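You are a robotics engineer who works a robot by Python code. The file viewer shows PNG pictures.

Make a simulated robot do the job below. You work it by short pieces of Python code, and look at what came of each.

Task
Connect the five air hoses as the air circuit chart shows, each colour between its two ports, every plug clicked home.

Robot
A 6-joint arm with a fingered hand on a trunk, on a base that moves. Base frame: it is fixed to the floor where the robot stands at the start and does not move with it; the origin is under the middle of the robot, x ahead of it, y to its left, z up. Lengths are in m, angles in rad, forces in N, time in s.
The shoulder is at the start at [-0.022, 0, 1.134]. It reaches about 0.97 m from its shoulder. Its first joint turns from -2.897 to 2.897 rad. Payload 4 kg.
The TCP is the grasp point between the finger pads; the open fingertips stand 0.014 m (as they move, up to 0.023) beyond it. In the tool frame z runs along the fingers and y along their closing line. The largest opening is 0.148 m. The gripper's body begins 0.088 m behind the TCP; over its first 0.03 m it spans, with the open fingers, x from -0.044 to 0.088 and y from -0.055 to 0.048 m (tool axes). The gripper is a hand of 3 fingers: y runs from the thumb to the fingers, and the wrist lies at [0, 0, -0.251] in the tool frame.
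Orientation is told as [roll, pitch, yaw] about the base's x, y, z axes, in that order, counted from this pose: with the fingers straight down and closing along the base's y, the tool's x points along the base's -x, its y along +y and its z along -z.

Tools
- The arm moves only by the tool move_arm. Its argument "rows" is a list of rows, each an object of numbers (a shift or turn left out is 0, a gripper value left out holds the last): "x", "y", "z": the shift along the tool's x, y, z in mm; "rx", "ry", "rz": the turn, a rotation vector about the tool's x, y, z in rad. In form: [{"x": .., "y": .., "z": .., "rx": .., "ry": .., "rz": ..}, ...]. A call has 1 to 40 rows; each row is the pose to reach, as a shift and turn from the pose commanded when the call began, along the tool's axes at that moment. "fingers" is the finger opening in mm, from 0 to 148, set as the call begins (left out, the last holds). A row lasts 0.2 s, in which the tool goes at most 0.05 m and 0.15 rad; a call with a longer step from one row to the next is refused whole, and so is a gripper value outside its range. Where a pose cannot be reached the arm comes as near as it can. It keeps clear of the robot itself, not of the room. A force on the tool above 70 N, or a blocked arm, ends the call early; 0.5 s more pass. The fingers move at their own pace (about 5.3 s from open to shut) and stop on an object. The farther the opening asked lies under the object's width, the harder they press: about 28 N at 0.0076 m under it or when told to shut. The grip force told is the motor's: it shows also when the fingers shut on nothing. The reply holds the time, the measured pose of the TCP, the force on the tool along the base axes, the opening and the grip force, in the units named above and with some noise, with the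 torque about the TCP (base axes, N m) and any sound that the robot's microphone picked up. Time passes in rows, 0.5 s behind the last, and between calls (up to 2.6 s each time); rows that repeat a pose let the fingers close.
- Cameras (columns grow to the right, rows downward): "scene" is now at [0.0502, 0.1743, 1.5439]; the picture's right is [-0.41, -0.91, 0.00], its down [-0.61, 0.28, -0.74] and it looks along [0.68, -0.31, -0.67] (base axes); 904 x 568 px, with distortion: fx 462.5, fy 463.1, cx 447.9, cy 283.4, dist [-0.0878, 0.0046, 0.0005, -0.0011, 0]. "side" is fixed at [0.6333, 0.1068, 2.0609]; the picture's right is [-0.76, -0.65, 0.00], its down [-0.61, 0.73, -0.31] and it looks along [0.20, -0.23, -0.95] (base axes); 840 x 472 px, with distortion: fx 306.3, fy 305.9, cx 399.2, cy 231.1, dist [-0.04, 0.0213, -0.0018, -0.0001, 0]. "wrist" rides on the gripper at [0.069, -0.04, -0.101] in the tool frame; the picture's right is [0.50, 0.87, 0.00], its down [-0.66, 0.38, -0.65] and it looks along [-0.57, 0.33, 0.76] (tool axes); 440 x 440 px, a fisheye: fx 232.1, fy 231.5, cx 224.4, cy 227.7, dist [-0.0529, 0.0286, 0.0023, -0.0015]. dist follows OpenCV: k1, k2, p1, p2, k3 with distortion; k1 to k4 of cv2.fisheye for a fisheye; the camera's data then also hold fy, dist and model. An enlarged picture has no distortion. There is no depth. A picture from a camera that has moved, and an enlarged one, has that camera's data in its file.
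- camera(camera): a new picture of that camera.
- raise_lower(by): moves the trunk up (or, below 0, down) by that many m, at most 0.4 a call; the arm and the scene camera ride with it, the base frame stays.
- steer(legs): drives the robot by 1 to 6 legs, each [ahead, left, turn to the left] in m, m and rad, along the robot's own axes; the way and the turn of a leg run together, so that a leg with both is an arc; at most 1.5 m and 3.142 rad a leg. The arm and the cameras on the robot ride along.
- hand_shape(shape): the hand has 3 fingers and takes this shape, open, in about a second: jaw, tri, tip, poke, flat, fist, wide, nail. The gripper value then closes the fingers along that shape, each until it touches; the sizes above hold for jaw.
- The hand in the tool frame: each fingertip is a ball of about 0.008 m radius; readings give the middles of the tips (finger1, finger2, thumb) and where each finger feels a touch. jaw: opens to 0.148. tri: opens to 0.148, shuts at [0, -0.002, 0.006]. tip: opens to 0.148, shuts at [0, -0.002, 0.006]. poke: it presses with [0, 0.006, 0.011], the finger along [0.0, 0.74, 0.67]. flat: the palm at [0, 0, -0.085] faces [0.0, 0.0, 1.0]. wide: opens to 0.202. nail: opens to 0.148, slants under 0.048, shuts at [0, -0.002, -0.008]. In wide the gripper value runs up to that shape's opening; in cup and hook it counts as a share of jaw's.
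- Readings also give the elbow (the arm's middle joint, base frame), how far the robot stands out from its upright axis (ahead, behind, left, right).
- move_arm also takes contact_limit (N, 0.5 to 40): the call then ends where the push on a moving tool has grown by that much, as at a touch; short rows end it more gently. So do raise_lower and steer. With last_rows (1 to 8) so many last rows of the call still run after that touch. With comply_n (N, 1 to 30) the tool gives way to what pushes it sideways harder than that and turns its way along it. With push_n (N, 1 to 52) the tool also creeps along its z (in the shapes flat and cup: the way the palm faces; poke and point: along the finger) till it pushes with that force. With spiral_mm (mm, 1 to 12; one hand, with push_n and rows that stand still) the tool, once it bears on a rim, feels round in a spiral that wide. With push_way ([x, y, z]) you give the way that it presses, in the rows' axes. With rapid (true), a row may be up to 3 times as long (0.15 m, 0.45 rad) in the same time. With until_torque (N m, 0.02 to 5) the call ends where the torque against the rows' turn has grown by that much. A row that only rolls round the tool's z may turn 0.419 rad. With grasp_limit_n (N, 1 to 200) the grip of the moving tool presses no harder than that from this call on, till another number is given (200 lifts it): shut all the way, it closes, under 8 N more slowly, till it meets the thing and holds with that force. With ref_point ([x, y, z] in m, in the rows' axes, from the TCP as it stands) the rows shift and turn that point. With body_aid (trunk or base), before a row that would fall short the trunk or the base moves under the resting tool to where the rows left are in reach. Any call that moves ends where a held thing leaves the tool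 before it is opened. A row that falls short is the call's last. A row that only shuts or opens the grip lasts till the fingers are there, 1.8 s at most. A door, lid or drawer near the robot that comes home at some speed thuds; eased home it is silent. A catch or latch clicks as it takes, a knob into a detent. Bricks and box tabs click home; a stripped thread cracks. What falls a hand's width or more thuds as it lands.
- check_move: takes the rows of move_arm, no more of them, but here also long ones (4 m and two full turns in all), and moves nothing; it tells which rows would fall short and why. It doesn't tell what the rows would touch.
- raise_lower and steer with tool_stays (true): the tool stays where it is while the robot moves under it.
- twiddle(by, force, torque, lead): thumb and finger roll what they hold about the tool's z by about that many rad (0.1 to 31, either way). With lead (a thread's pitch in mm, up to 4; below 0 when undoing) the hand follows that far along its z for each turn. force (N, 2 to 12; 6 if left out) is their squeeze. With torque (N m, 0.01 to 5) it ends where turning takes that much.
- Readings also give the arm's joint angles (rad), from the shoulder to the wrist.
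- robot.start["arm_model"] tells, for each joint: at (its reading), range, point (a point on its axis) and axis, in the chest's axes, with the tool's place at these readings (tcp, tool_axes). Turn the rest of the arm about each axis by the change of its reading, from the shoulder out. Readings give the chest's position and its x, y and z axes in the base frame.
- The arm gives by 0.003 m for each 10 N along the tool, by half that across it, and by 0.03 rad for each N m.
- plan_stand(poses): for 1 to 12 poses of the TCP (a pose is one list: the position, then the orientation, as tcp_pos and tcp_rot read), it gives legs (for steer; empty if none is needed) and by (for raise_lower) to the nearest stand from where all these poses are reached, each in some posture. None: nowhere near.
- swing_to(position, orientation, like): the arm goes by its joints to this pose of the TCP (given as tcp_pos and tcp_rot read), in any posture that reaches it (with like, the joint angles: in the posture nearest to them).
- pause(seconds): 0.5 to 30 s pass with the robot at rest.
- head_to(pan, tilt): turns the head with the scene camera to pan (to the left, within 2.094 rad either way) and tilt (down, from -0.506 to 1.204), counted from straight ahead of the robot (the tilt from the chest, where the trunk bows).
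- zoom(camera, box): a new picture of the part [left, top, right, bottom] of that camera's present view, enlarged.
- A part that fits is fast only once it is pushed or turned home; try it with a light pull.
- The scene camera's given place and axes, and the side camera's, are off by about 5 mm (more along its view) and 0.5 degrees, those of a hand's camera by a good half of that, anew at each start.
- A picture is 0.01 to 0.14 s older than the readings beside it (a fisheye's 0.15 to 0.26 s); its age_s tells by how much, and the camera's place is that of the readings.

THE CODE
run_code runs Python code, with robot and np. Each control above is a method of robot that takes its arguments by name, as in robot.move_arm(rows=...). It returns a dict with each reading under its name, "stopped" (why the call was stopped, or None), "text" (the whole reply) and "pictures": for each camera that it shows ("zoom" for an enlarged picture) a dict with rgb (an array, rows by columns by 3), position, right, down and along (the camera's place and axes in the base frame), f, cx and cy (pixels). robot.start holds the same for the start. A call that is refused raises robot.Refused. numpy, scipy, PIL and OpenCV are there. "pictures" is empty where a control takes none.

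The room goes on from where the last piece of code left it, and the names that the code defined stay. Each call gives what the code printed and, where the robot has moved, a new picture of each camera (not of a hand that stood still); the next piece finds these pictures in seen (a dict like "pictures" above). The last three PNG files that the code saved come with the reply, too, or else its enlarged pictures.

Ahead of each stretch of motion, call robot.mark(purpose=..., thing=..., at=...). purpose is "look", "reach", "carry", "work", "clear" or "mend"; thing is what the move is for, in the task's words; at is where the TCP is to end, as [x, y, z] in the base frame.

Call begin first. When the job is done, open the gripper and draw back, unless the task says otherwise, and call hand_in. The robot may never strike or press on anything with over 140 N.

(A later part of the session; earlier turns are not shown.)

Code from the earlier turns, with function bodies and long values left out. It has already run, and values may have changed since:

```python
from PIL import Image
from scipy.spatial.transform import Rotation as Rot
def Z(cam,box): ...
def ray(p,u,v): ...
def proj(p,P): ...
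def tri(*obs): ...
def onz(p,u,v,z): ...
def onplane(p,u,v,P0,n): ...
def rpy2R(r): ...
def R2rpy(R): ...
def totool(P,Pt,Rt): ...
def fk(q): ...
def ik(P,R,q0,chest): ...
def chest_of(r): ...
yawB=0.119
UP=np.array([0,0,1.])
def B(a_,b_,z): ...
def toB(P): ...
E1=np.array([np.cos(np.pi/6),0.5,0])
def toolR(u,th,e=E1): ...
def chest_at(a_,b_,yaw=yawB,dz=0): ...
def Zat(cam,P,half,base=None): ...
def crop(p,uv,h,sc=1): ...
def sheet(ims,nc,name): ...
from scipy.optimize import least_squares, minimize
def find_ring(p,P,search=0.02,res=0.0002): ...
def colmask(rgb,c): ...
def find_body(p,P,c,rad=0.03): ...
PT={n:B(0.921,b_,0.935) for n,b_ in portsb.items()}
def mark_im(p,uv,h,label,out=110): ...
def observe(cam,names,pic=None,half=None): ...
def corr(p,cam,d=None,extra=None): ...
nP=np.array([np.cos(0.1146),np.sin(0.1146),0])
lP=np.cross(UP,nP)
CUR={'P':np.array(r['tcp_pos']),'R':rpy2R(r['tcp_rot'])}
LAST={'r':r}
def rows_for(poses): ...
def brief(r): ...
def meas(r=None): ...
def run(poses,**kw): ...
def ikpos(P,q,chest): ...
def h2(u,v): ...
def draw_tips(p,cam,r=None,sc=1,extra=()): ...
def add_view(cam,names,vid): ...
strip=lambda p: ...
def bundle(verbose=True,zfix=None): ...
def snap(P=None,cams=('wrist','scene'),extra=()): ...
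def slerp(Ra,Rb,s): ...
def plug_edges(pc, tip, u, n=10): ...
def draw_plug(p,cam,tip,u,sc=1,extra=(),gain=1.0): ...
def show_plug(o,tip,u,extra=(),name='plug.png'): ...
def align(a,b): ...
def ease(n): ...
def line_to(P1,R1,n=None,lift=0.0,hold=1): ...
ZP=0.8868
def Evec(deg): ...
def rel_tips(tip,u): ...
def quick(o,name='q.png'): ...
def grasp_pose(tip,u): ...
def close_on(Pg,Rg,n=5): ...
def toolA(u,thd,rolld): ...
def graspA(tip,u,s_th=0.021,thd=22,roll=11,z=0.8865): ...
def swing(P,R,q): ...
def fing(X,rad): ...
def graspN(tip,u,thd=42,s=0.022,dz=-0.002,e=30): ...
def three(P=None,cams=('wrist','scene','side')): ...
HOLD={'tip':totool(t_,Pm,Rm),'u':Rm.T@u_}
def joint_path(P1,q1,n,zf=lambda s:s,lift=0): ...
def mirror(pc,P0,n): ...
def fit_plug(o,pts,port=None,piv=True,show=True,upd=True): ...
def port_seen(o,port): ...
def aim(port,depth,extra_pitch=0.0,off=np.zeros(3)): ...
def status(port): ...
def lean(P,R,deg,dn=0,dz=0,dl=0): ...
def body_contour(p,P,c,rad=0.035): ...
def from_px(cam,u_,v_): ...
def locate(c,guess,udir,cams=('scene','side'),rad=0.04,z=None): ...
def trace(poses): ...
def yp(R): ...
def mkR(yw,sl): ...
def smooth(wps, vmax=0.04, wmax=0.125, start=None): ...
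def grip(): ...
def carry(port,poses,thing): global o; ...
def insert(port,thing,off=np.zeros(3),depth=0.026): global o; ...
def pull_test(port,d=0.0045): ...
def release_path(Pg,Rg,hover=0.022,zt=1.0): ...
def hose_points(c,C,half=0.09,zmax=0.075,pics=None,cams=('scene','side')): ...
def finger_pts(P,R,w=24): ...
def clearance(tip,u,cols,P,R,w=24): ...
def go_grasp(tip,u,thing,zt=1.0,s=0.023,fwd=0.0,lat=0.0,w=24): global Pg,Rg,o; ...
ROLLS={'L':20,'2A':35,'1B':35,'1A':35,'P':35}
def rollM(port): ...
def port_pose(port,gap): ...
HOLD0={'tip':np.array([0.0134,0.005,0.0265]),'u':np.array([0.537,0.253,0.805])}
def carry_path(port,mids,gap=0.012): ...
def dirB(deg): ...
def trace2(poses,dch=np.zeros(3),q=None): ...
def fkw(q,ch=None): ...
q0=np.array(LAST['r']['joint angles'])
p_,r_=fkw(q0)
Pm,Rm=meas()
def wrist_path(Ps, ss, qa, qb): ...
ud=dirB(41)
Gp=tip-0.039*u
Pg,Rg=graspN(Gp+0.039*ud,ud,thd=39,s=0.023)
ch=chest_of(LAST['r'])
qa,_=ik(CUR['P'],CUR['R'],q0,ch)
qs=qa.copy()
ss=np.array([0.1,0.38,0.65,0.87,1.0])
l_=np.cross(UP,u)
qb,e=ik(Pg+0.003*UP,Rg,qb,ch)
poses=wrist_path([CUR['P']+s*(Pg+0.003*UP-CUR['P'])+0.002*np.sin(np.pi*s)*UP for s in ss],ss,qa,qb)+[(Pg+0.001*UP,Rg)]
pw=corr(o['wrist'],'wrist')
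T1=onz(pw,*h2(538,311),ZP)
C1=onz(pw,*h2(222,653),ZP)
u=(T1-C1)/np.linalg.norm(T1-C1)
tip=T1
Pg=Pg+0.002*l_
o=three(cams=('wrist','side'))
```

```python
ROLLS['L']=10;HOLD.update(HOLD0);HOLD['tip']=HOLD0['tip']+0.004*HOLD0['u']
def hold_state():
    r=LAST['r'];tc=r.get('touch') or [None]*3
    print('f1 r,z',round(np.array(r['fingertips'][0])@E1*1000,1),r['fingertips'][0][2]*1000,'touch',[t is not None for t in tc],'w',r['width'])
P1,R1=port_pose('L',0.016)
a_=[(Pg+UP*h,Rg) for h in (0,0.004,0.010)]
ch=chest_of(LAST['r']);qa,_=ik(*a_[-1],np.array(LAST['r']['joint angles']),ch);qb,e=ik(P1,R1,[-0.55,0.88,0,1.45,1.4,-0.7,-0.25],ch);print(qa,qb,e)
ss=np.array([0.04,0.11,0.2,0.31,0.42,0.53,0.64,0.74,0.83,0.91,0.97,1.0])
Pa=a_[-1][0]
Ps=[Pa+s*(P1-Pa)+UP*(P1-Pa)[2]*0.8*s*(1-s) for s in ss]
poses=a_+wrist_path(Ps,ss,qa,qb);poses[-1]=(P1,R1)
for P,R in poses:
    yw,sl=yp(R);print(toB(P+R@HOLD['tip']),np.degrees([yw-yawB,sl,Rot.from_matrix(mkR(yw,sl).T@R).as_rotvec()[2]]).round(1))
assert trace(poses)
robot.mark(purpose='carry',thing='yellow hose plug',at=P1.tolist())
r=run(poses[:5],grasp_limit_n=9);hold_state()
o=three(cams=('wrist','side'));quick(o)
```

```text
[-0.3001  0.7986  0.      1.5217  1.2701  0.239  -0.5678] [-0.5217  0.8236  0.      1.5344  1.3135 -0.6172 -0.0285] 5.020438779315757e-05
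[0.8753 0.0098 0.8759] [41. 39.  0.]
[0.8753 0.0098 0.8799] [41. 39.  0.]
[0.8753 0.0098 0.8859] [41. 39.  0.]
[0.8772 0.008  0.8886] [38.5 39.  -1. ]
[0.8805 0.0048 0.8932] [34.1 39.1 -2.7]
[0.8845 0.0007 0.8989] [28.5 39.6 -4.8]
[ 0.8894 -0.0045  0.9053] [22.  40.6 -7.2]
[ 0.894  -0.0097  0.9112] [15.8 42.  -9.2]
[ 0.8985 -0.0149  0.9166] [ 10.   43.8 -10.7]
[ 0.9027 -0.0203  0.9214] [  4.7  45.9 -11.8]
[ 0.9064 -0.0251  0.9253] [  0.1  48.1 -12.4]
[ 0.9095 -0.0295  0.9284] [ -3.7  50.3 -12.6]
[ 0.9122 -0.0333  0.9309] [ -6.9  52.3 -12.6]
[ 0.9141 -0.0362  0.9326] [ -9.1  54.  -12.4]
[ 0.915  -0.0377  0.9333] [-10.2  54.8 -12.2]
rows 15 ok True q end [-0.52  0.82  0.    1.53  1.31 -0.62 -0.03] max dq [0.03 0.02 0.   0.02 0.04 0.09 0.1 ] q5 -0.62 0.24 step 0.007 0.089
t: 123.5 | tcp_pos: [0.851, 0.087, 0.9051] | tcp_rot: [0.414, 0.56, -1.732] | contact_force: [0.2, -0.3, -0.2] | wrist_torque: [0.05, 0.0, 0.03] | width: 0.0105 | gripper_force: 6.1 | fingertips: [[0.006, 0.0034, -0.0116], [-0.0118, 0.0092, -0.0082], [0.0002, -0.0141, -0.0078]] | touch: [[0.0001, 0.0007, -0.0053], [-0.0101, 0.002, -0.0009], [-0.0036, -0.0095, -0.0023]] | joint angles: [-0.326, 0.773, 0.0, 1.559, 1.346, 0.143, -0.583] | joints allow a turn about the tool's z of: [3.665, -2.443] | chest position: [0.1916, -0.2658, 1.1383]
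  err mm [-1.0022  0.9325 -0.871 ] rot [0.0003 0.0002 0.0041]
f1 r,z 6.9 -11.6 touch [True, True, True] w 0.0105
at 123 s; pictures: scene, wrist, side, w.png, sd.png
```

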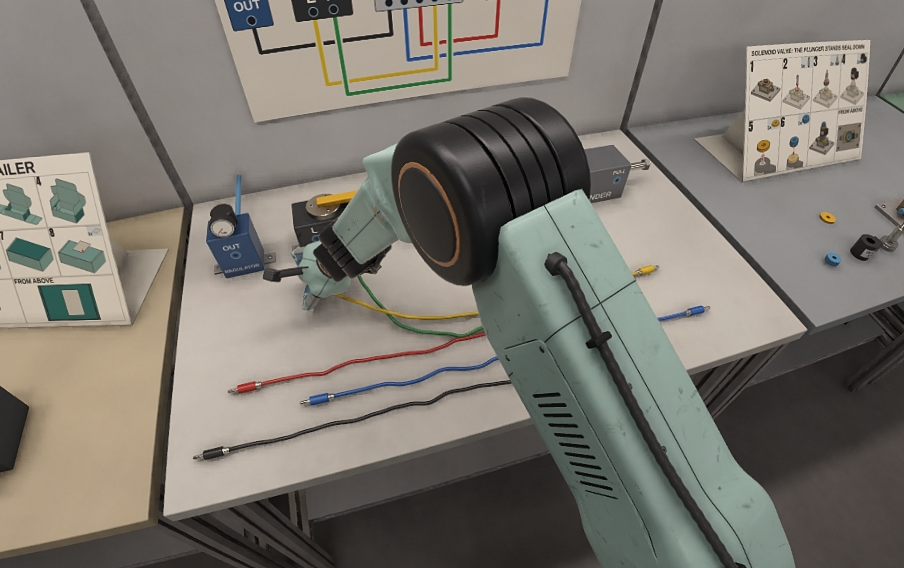

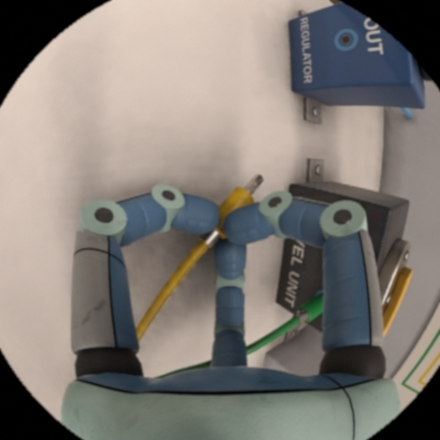

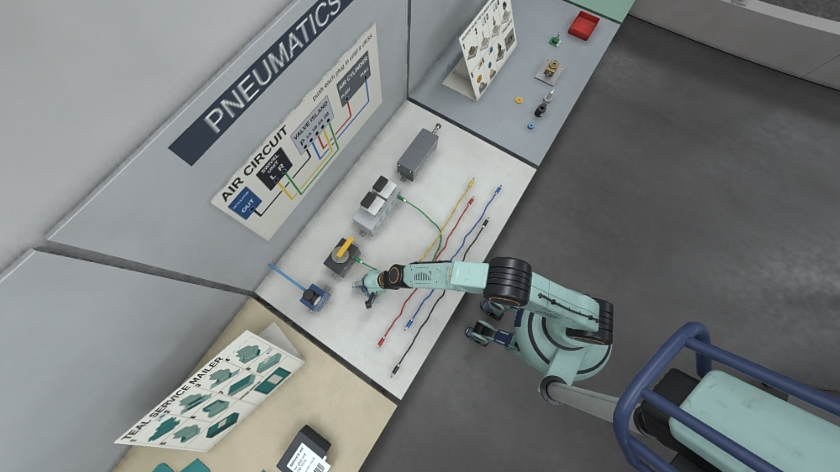

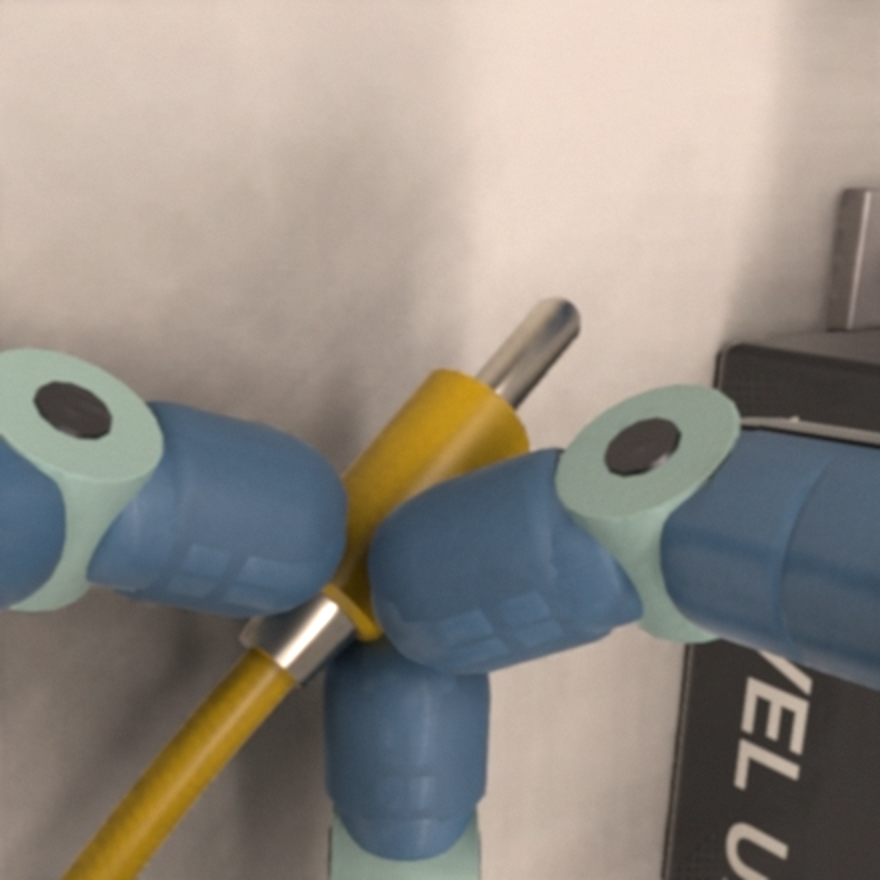

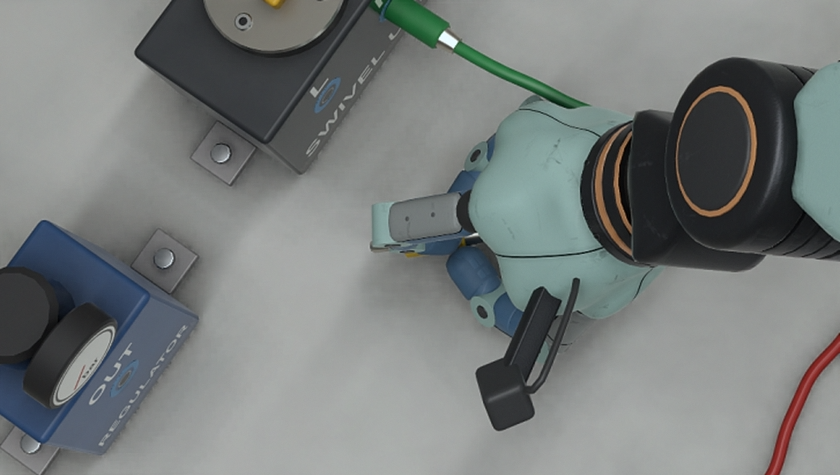

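```python
def touch_centre():
    # the plug's axis passes about 7 mm from each of the three touches
    return [np.array(t) for t in (LAST['r'].get('touch') or []) if t is not None]
def fit_hold(o,pts,port=None,use_touch=True,show=True):
    Pm,Rm=meas();tip0=Pm+Rm@HOLD['tip'];u0=Rm@HOLD['u']
    e1=np.cross(u0,UP);e1/=np.linalg.norm(e1);e2=np.cross(u0,e1);cams=list(pts)
    pcs={c:(corr(o[c],c) if c!='mirror' else mirror(corr(o['wrist'],'wrist'),PT[port],nP)) for c in cams}
    so={'wrist':0.0002,'scene':0.0008,'side':0.0008,'mirror':0.0007};sp={'wrist':0.0002,'scene':0.0004,'side':0.0004,'mirror':0.0006}
    TC=[Pm+Rm@t for t in touch_centre()] if use_touch else []
    def un(x):
        u=u0+x[3]*e1+x[4]*e2;return tip0+x[:3],u/np.linalg.norm(u)
    def res(x):
        t,u=un(x);out=[]
        for k,cam in enumerate(cams):
            pc=pcs[cam];off=x[5+2*k:7+2*k]
            for s,uv in pts[cam].items():
                X=t-u*s/1000;d=(X-pc['position'])@pc['along']
                uv=h2(*uv) if cam in('wrist','mirror') else uv
                out+=list(((proj(pc,X)-uv)/pc['f']*d-off)/sp[cam])
            out+=list(off/so[cam])
        out+=[(np.linalg.norm(np.cross(c_-t,u))-0.0068)/0.0009 for c_ in TC]+list(x[3:5]/0.5)+list(x[:3]/0.02)
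        return out
    s=least_squares(res,np.zeros(5+2*len(cams)),x_scale=0.001);t,u=un(s.x)
    sd_=np.sqrt(np.diag(np.linalg.inv(s.jac.T@s.jac)));ut=Rm.T@u
    print('tip',toB(t),'u',toB(u),'cost',round(s.cost,1),'sd',(sd_[:5]*1000).round(1),'offs',(s.x[5:]*1000).round(1),'| tool',(totool(t,Pm,Rm)*1000).round(1),ut,'from z',round(np.degrees(np.arccos(ut[2])),1),'az',round(np.degrees(np.arctan2(ut[1],ut[0])),1))
    if port: print('tip-port (n,l,z) mm',np.round([(t-PT[port])@v*1000 for v in(nP,lP,UP)],1),'yaw,pitch deg',np.degrees([np.arcsin(u@lP),np.arcsin(u[2])]).round(1))
    rel_tips(t,u)
    if show: show_plug({c:o[c] for c in o},t,u,extra=[PT[port]] if port else ())
    HOLD.update(tip=totool(t,Pm,Rm),u=ut)
    return t,u
t_,u_=fit_hold(o,{'wrist':{0:(562,312),52:(272,663)},'side':{0:(370,247)}})
```

```text
tip [0.8798 0.0036 0.8997] u [ 0.787   0.6093 -0.097 ] cost 8.4 sd [ 0.4  0.3  0.5 11.1 14.6] offs [ 0.  -0.2  2.2 -1.7] | tool [17.8  9.9 23.4] [0.6289 0.3335 0.7023] from z 45.4 az 27.9
f1 [-34.2   1.   15.5] [-34.3   0.2   6.5]
f2 [-41.  -13.    4.6] [-37.2  -6.2  -2.2]
th [-41.   13.1   2.8] [-38.    7.   -1.7]
at 123 s; pictures: plug.png
```

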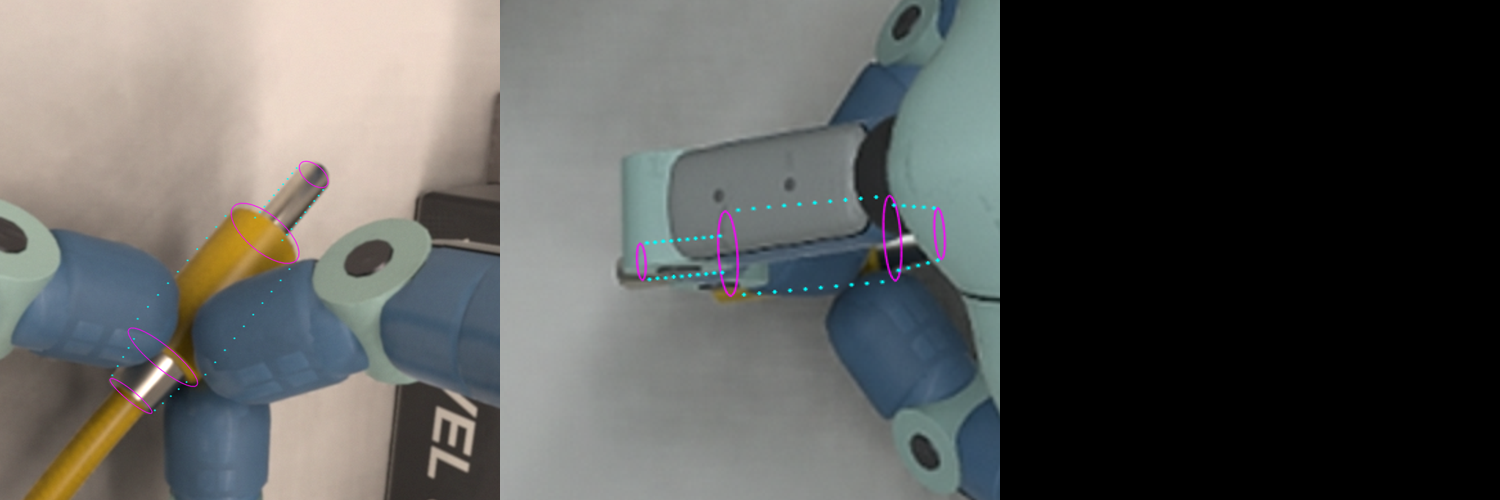

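```python
P1,R1=port_pose('L',0.010)
ch=chest_of(LAST['r']);qa,_=ik(CUR['P'],CUR['R'],np.array(LAST['r']['joint angles']),ch);qb,e=ik(P1,R1,[-0.55,0.88,0,1.45,1.4,-0.7,-0.25],ch);print(qa,qb,e)
ss=np.array([0.06,0.16,0.29,0.42,0.55,0.68,0.8,0.9,0.97,1.0])
Pa=CUR['P']
Ps=[Pa+s*(P1-Pa)+UP*(P1-Pa)[2]*0.8*s*(1-s) for s in ss]
poses=wrist_path(Ps,ss,qa,qb);poses[-1]=(P1,R1)
assert trace(poses)
print(robot.check_move(rows=rows_for(poses))['text'])
robot.mark(purpose='carry',thing='yellow hose plug',at=P1.tolist())
r=run(poses);hold_state()
o=three(cams=('wrist','side'));quick(o)
```

```text
[-0.326   0.7748  0.      1.5499  1.2998  0.1432 -0.5334] [-0.4983  0.832   0.      1.4039  1.7597 -0.537  -0.4998] 2.3253677503592527e-05
rows 10 ok True q end [-0.5   0.83  0.    1.4   1.76 -0.54 -0.5 ] max dq [0.02 0.02 0.   0.03 0.06 0.09 0.05] q5 -0.54 0.1 step 0.008 0.088
every row is in reach
fingertips at the last pose, as now bent (base frame): [[0.883, 0.071, 0.948], [0.879, 0.055, 0.939], [0.875, 0.08, 0.933]]
t: 125.7 | tcp_pos: [0.8879, 0.0677, 0.9344] | tcp_rot: [0.625, 0.539, -2.273] | contact_force: [-0.5, -0.4, -0.1] | wrist_torque: [0.0, 0.02, 0.04] | width: 0.0083 | gripper_force: 7.1 | fingertips: [[0.0045, 0.002, -0.0129], [-0.0096, 0.0092, -0.0067], [-0.0005, -0.0146, -0.0078]] | touch: [[-0.0016, -0.0002, -0.0062], [-0.0077, 0.0035, 0.0006], [-0.0048, -0.0099, -0.0002]] | joint angles: [-0.499, 0.829, 0.0, 1.415, 1.744, -0.536, -0.485] | joints allow a turn about the tool's z of: [3.491, -2.443] | chest position: [0.1917, -0.2658, 1.1383]
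  err mm [-0.4013 -1.501  -1.2035] rot [-0.0027 -0.0018  0.0044]
f1 r,z 4.9 -12.9 touch [True, True, True] w 0.0083
at 126 s; pictures: scene, wrist, side, w.png, sd.png
```

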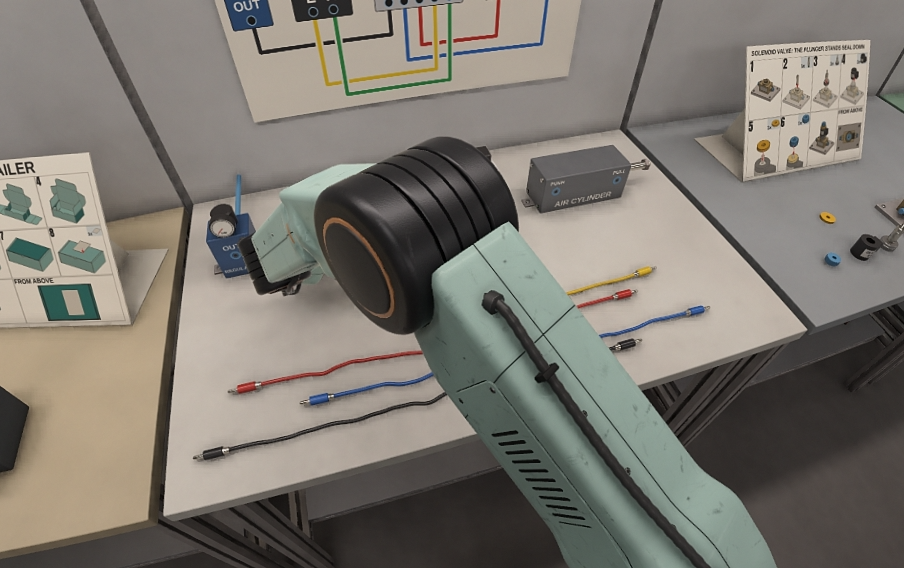

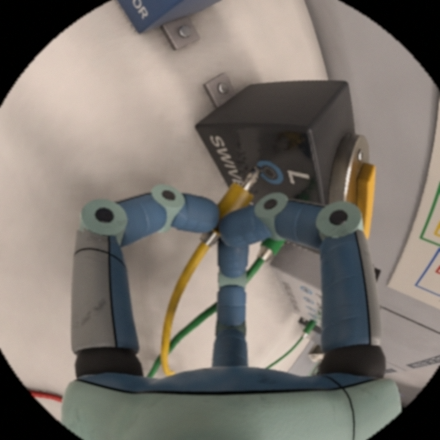

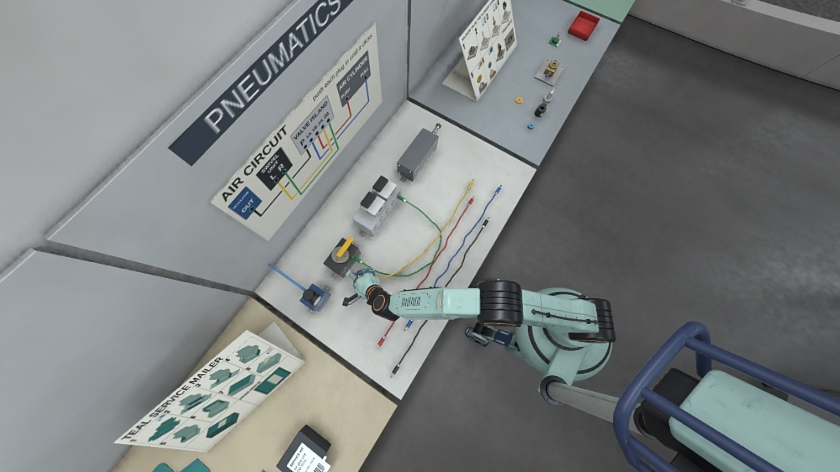

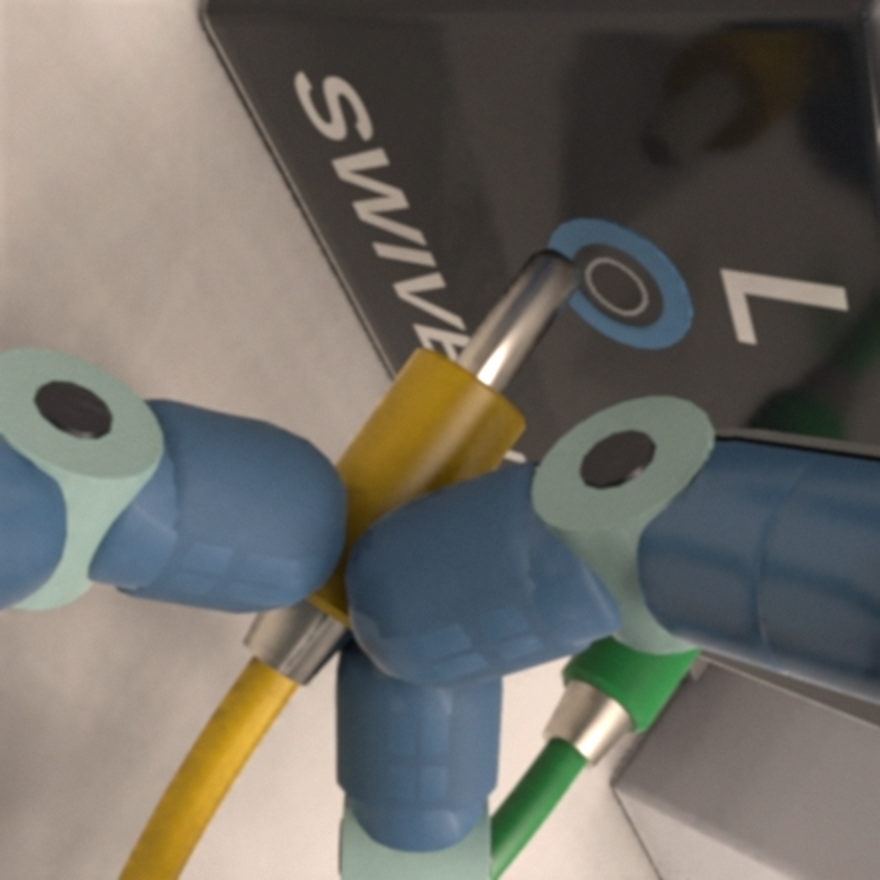

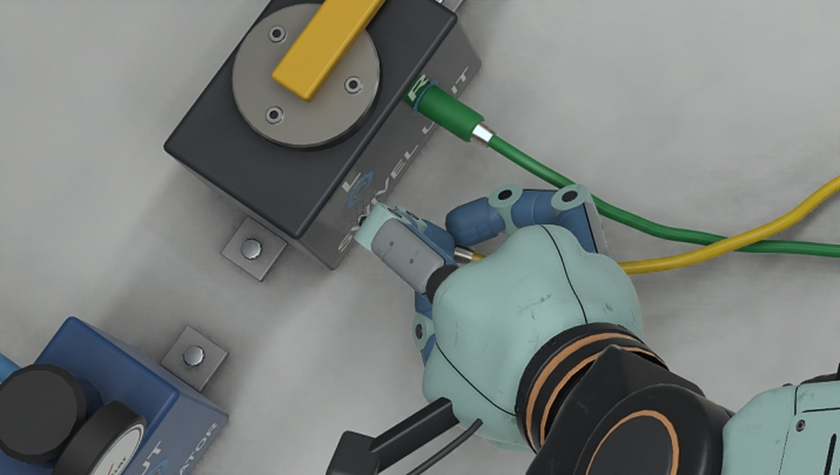

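```python
Image.fromarray(np.clip(o['wrist']['rgb'][0:130,280:430].astype(float)*3.5,0,255).astype(np.uint8)).resize((900,780),Image.BICUBIC).save('m.png')
t_,u_=fit_hold(o,{'wrist':{0:(558,265),52:(276,662)},'side':{52:(471,257)},'mirror':{0:(663,146)}},'L')
port_seen(o,'L')
```

```text
tip [ 0.9215 -0.0294  0.9362] u [0.9635 0.2319 0.1337] cost 2.3 sd [ 0.4  0.4  0.5 19.1 18.9] offs [ 0.   0.   0.8 -0.3 -0.6  0.3] | tool [26.1  4.5 19.9] [0.8095 0.2026 0.5511] from z 56.6 az 14.1
tip-port (n,l,z) mm [-9.5  8.3  2.8] yaw,pitch deg [13.7  7.7]
f1 [-36.    3.   15.5] [-37.7   0.3   6.7]
f2 [-42.6 -11.    8.3] [-38.2  -7.5   0.7]
th [-40.6  13.5   1.5] [-39.    5.4  -3.9]
wrist ring q 0.85 offset (l,z) mm [-3.3  0.7]
side ring q 0.83 offset (l,z) mm [-0.  -0.5]
at 126 s; pictures: m.png, plug.png
```

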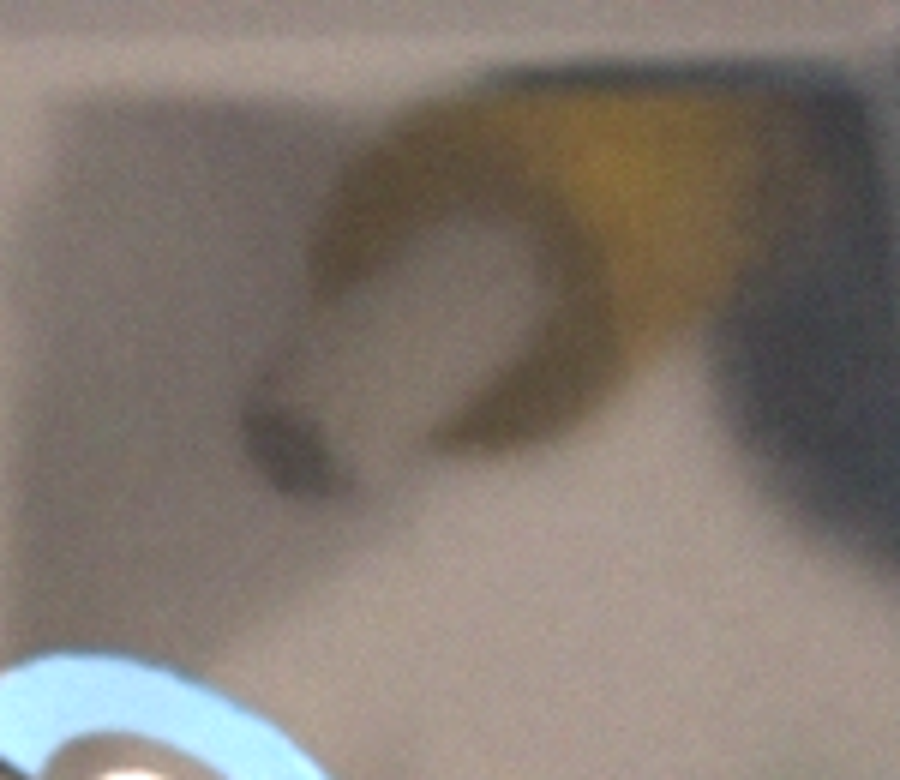

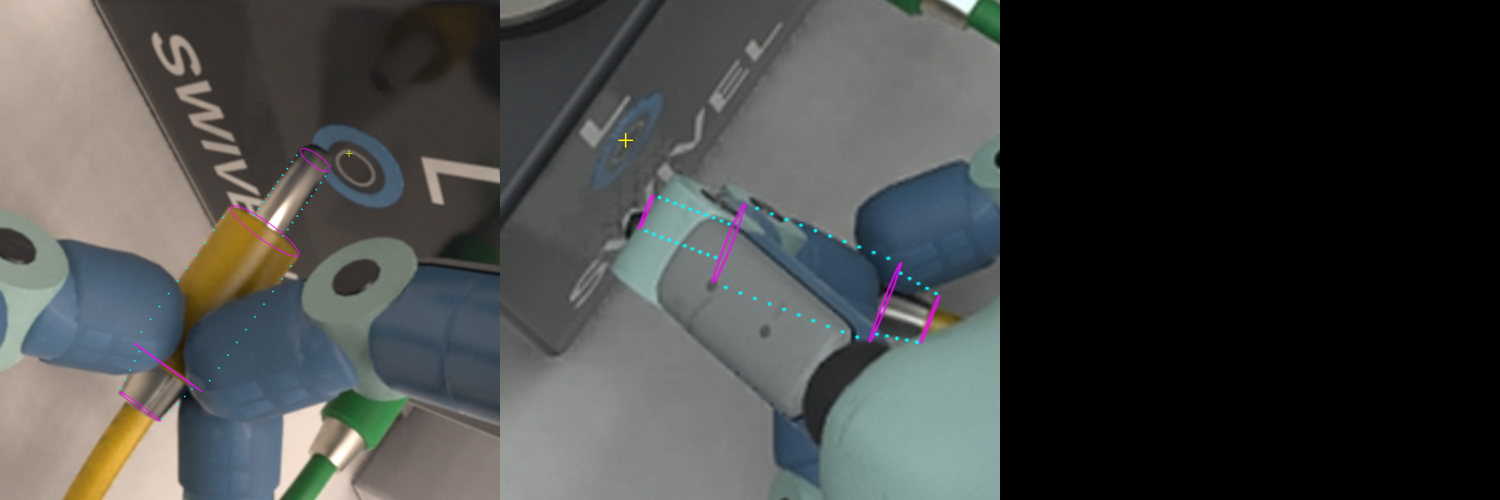

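```python
def ring_px(o,port,cam='wrist'):
    pc=corr(o[cam],cam);uv,q=find_ring(pc,PT[port],0.006);return np.array(uv) if q>0.6 else None
OFF={'d':np.zeros(3)}
def fit_all(o,pts,port,ring=None,use_touch=True,show=True):
    # d: where the hand really is, less where it reads
    Pm,Rm=meas();tip0=Pm+Rm@HOLD['tip'];u0=Rm@HOLD['u']
    e1=np.cross(u0,UP);e1/=np.linalg.norm(e1);e2=np.cross(u0,e1)
    pw=corr(o['wrist'],'wrist');rg=ring_px(o,port) if ring is None else np.array(h2(*ring))
    sp={'wrist':0.0002,'scene':0.0007,'side':0.0007,'mirror':0.0005}
    TC=[Pm+Rm@t for t in touch_centre()] if use_touch else []
    def un(x):
        u=u0+x[3]*e1+x[4]*e2;return tip0+x[:3],u/np.linalg.norm(u),x[5:8]
    def res(x):
        t,u,d=un(x);out=[];w=dict(pw);w['position']=pw['position']+d
        def er(pc,X,uv,s): return list((proj(pc,X)-uv)/pc['f']*((X-pc['position'])@pc['along'])/s)
        for cam in pts:
            pc=w if cam=='wrist' else mirror(w,PT[port],nP) if cam=='mirror' else corr(o[cam],cam)
            for s,uv in pts[cam].items(): out+=er(pc,t-u*s/1000,h2(*uv) if cam in('wrist','mirror') else uv,sp[cam])
        if rg is not None: out+=er(w,PT[port],rg,0.0002)
        out+=[(np.linalg.norm(np.cross(c_+d-t,u))-0.0068)/0.0009 for c_ in TC]+list(x[3:5]/0.5)+list(x[:3]/0.02)+list(d/np.array([.0015,.0015,.0008]))
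        return out
    s=least_squares(res,np.zeros(8),x_scale=0.001);t,u,d=un(s.x)
    sd_=np.sqrt(np.diag(np.linalg.inv(s.jac.T@s.jac)));ut=Rm.T@u
    print('cost',round(s.cost,1),'sd',(sd_*1000).round(1),'ring',None if rg is None else (rg*2+.5).round(),'hand off',(toB(d)*1000).round(1),'| tool',(totool(t-d,Pm,Rm)*1000).round(1),'from z',round(np.degrees(np.arccos(ut[2])),1),'az',round(np.degrees(np.arctan2(ut[1],ut[0])),1))
    print('tip-port (n,l,z) mm',np.round([(t-PT[port])@v*1000 for v in(nP,lP,UP)],1),'yaw,pitch deg',np.degrees([np.arcsin(u@lP),np.arcsin(u[2])]).round(1))
    rel_tips(t-d,u)
    if show: show_plug({'wrist':o['wrist']},t-d,u,extra=[PT[port]-d])
    HOLD.update(tip=totool(t-d,Pm,Rm),u=ut)
    OFF.update(d=d,dP=CUR['P']-(Pm+d),dR=CUR['R']@Rm.T)
    return t,u
t_,u_=fit_all(o,{'wrist':{0:(558,265),52:(276,662)},'side':{52:(471,257)},'mirror':{0:(657,152),16:(715,99)}},'L')
```

```text
cost 4.4 sd [ 0.3  0.4  0.4 15.  15.2  0.4  0.4  0.4] ring [619. 286.] hand off [ 0.4  2.8 -1.1] | tool [26.3  4.2 19.2] from z 59.5 az 12.4
tip-port (n,l,z) mm [-9.5 11.5  2.3] yaw,pitch deg [15.9  9.9]
f1 [-35.    4.1  16.3] [-37.2   1.4   7.6]
f2 [-42.4  -9.6   9.5] [-38.2  -6.4   1.7]
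th [-39.7  14.7   2.5] [-38.6   6.5  -3. ]
at 126 s; pictures: plug.png
```

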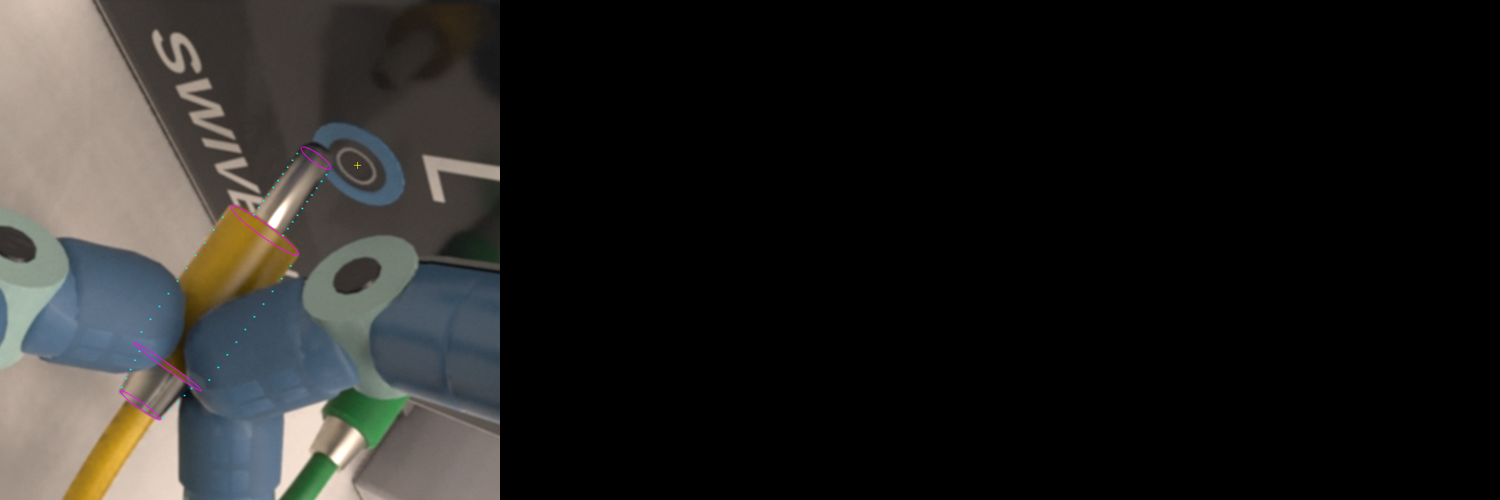

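```python
def cmd_for(port,n,l=0,z=0,yaw=0,pitch=0):
    # the pose to command so that the held plug's tip is (n,l,z) mm from the port, at that yaw and pitch (deg)
    Pm,Rm=meas();d=nP+lP*np.tan(np.radians(yaw))+UP*np.tan(np.radians(pitch));d/=np.linalg.norm(d)
    R=align(Rm@HOLD['u'],d)@Rm
    return PT[port]+(n*nP+l*lP+z*UP)/1000-R@HOLD['tip']+OFF['dP'],OFF['dR']@R
P1,R1=cmd_for('L',-1.2,-0.8,-0.4,9,5)
poses=line_to(P1,R1,n=4,hold=0);assert trace(poses)
robot.mark(purpose='carry',thing='yellow hose plug',at=P1.tolist())
r=run(poses);hold_state()
o=three(cams=('wrist','side'));quick(o)
def mir(o,box=(250,60,400,190),g=3.0):
    x0,y0,x1,y1=box;Image.fromarray(np.clip(o['wrist']['rgb'][y0:y1,x0:x1].astype(float)*g,0,255).astype(np.uint8)).resize(((x1-x0)*6,(y1-y0)*6),Image.BICUBIC).save('m.png')
    return lambda a,b:(2*(x0+a/6),2*(y0+b/6))
mp=mir(o)
```

```text
rows 4 ok True q end [-0.49  0.88  0.    1.24  2.09 -0.66 -0.76] max dq [0.   0.02 0.   0.05 0.1  0.04 0.08] q5 -0.66 -0.56 step 0.003 0.045
t: 127.0 | tcp_pos: [0.8957, 0.0593, 0.935] | tcp_rot: [0.564, 0.47, -2.426] | contact_force: [-0.6, 0.3, -0.2] | wrist_torque: [0.0, -0.02, 0.0] | width: 0.0085 | gripper_force: 6.2 | fingertips: [[0.0044, 0.0028, -0.0114], [-0.0111, 0.009, -0.007], [0.0, -0.0148, -0.0065]] | touch: [[-0.0011, 0.0006, -0.0061], [-0.009, 0.0025, 0.0], [-0.0051, -0.0096, -0.0002]] | joint angles: [-0.496, 0.88, 0.0, 1.251, 2.079, -0.66, -0.754] | joints allow a turn about the tool's z of: [3.665, -2.269] | chest position: [0.1916, -0.2659, 1.1383]
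  err mm [-0.9371 -2.3537 -0.7841] rot [-0.0011 -0.0025  0.004 ]
f1 r,z 5.2 -11.4 touch [True, True, True] w 0.0085
at 127 s; pictures: scene, wrist, side, w.png, sd.png, m.png
```

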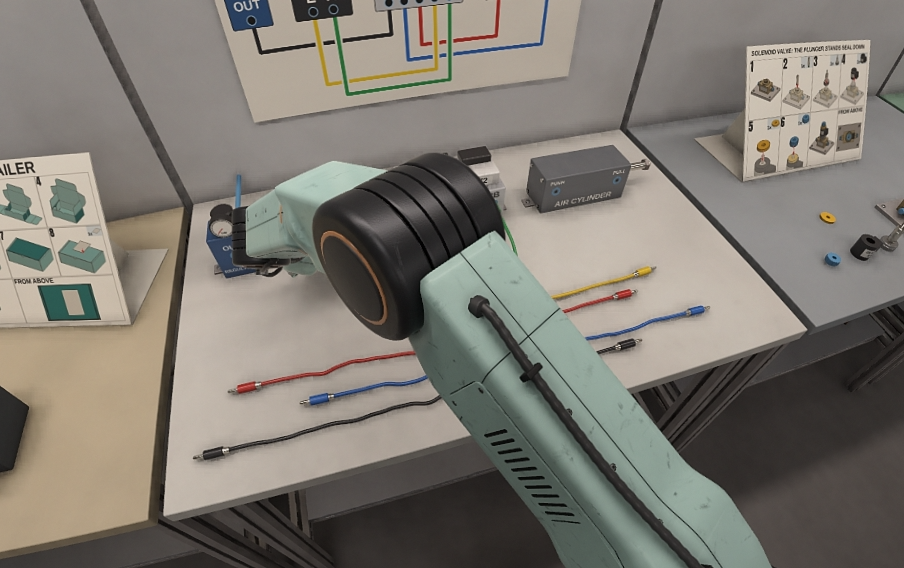

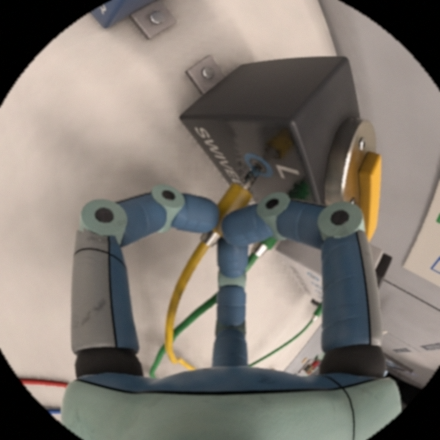

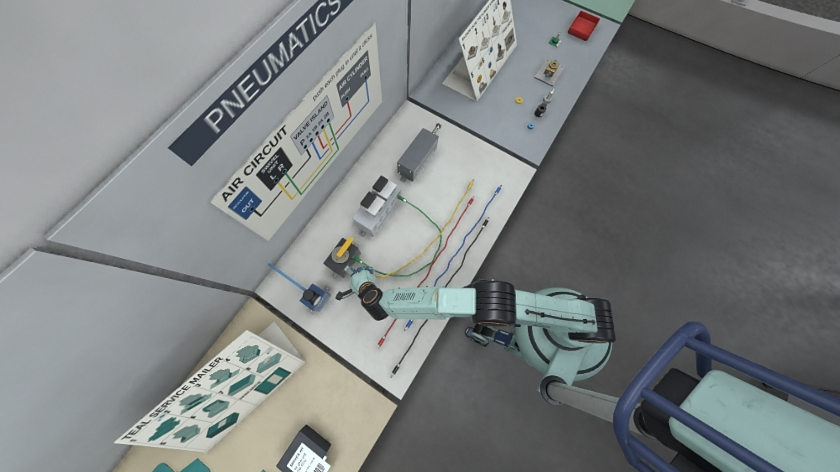

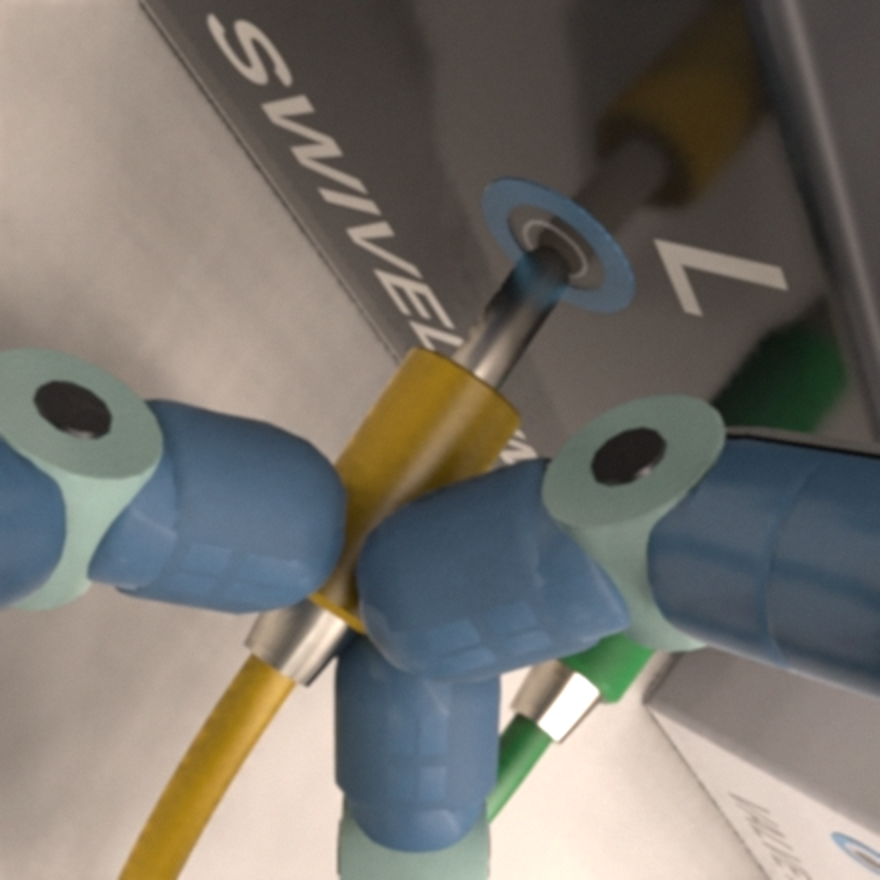

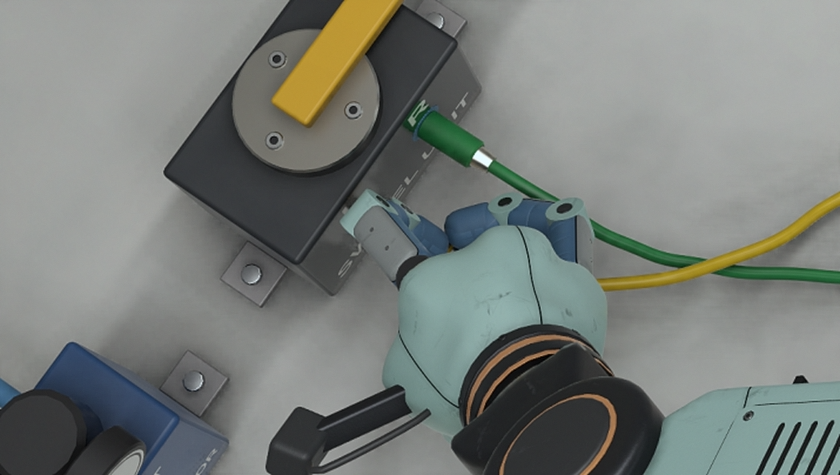

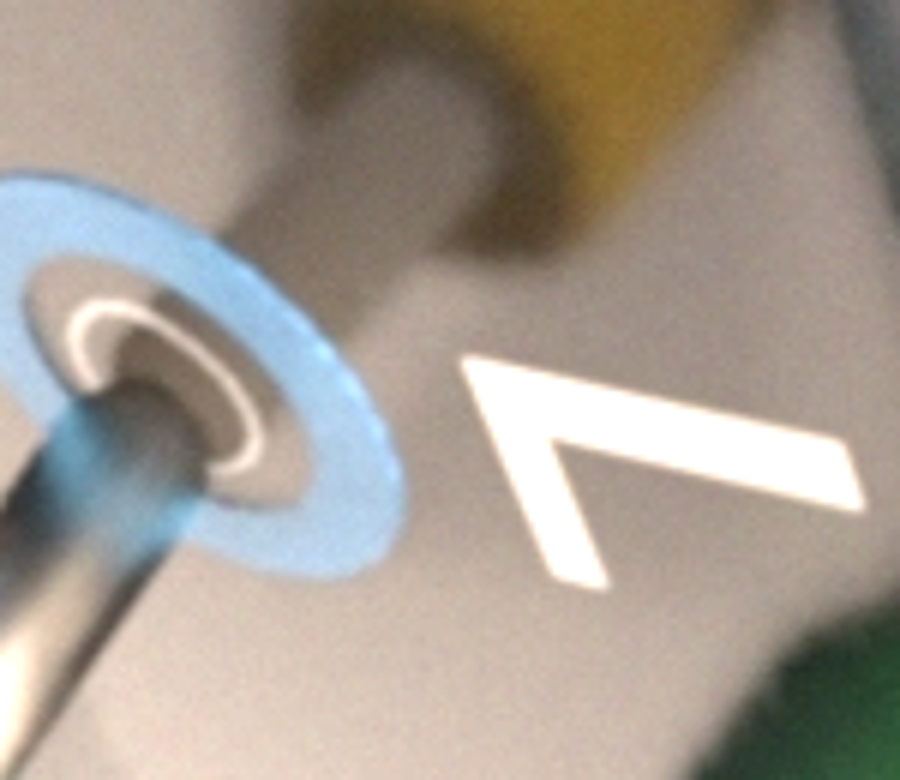

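```python
t_,u_=fit_all(o,{'wrist':{0:(550,261),52:(275,662)},'mirror':{16:mp(428,135)}},'L')
```

```text
cost 3.7 sd [ 0.3  0.6  0.6 24.9 24.3  0.3  0.5  0.5] ring [557. 247.] hand off [-0.1  2.4 -1.5] | tool [27.   4.3 21.4] from z 55.4 az 13.2
tip-port (n,l,z) mm [-0.4 -2.2 -1.6] yaw,pitch deg [6.9 1.4]
f1 [-37.    1.7  14.6] [-38.8  -0.2   7.2]
f2 [-45.8 -11.3   7.5] [-41.4  -6.9  -0.1]
th [-41.1  13.6   0.7] [-40.6   5.2  -3.9]
at 127 s; pictures: plug.png
```

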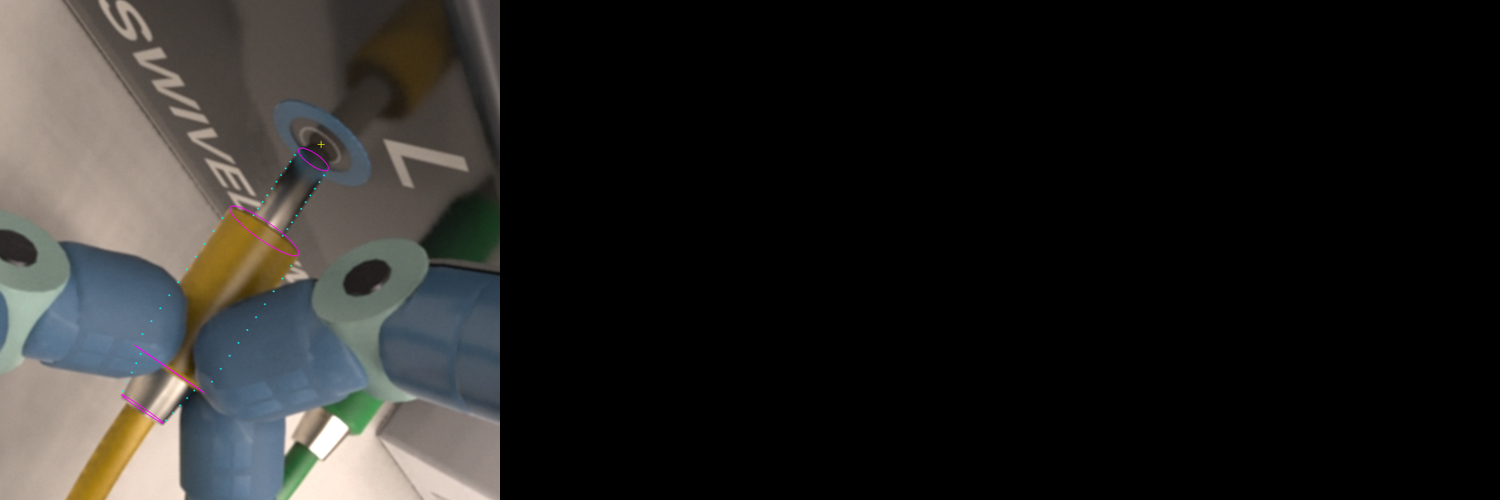

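```python
poses=[cmd_for('L',*a) for a in [(0.3,-1.4,-1.0,6,1.4),(1.8,-1.2,-0.9,4.5,1),(3.3,-1.1,-0.8,2.5,0.5),(5,-1,-0.7,0.5,0),(7,-1,-0.6,-0.7,0),(9,-1,-0.6,-1,0),(11,-1,-0.6,-1,0)]]
robot.mark(purpose='work',thing='yellow hose plug',at=poses[-1][0].tolist())
r=run(poses,contact_limit=5);hold_state();status('L')
o=three(cams=('wrist','side'));quick(o);mp=mir(o,(190,110,340,240),2.0)
```

```text
t: 128.5 | tcp_pos: [0.8978, 0.0654, 0.9361] | tcp_rot: [0.543, 0.442, -2.54] | contact_force: [0.3, 1.1, -0.2] | wrist_torque: [-0.02, 0.03, 0.02] | width: 0.0091 | gripper_force: 8.7 | fingertips: [[0.0057, 0.0023, -0.0123], [-0.012, 0.008, -0.0068], [0.0, -0.0148, -0.0065]] | touch: [[0.0, -0.0019, -0.0056], [-0.0094, 0.0007, -0.0006], [-0.0054, -0.0099, -0.0006]] | joint angles: [-0.513, 0.935, 0.0, 1.115, 2.204, -0.792, -0.808] | joints allow a turn about the tool's z of: [3.665, -2.094] | chest position: [0.1916, -0.2658, 1.1383] | stopped in row 5: the force on the tool changed by as much as was asked; the commanded pose now lies on the row's line, as far along as the tool got
  err mm [-9.1988 -2.4613 -1.5314] rot [0.0002 0.0061 0.0372]
f1 r,z 6.1 -12.3 touch [True, True, True] w 0.0091
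nominal tip-port [ 2.8 -2.4 -0.2] force n,l,z [ 0.4  1.1 -0.2]
at 129 s; pictures: scene, wrist, side, w.png, sd.png, m.png
```

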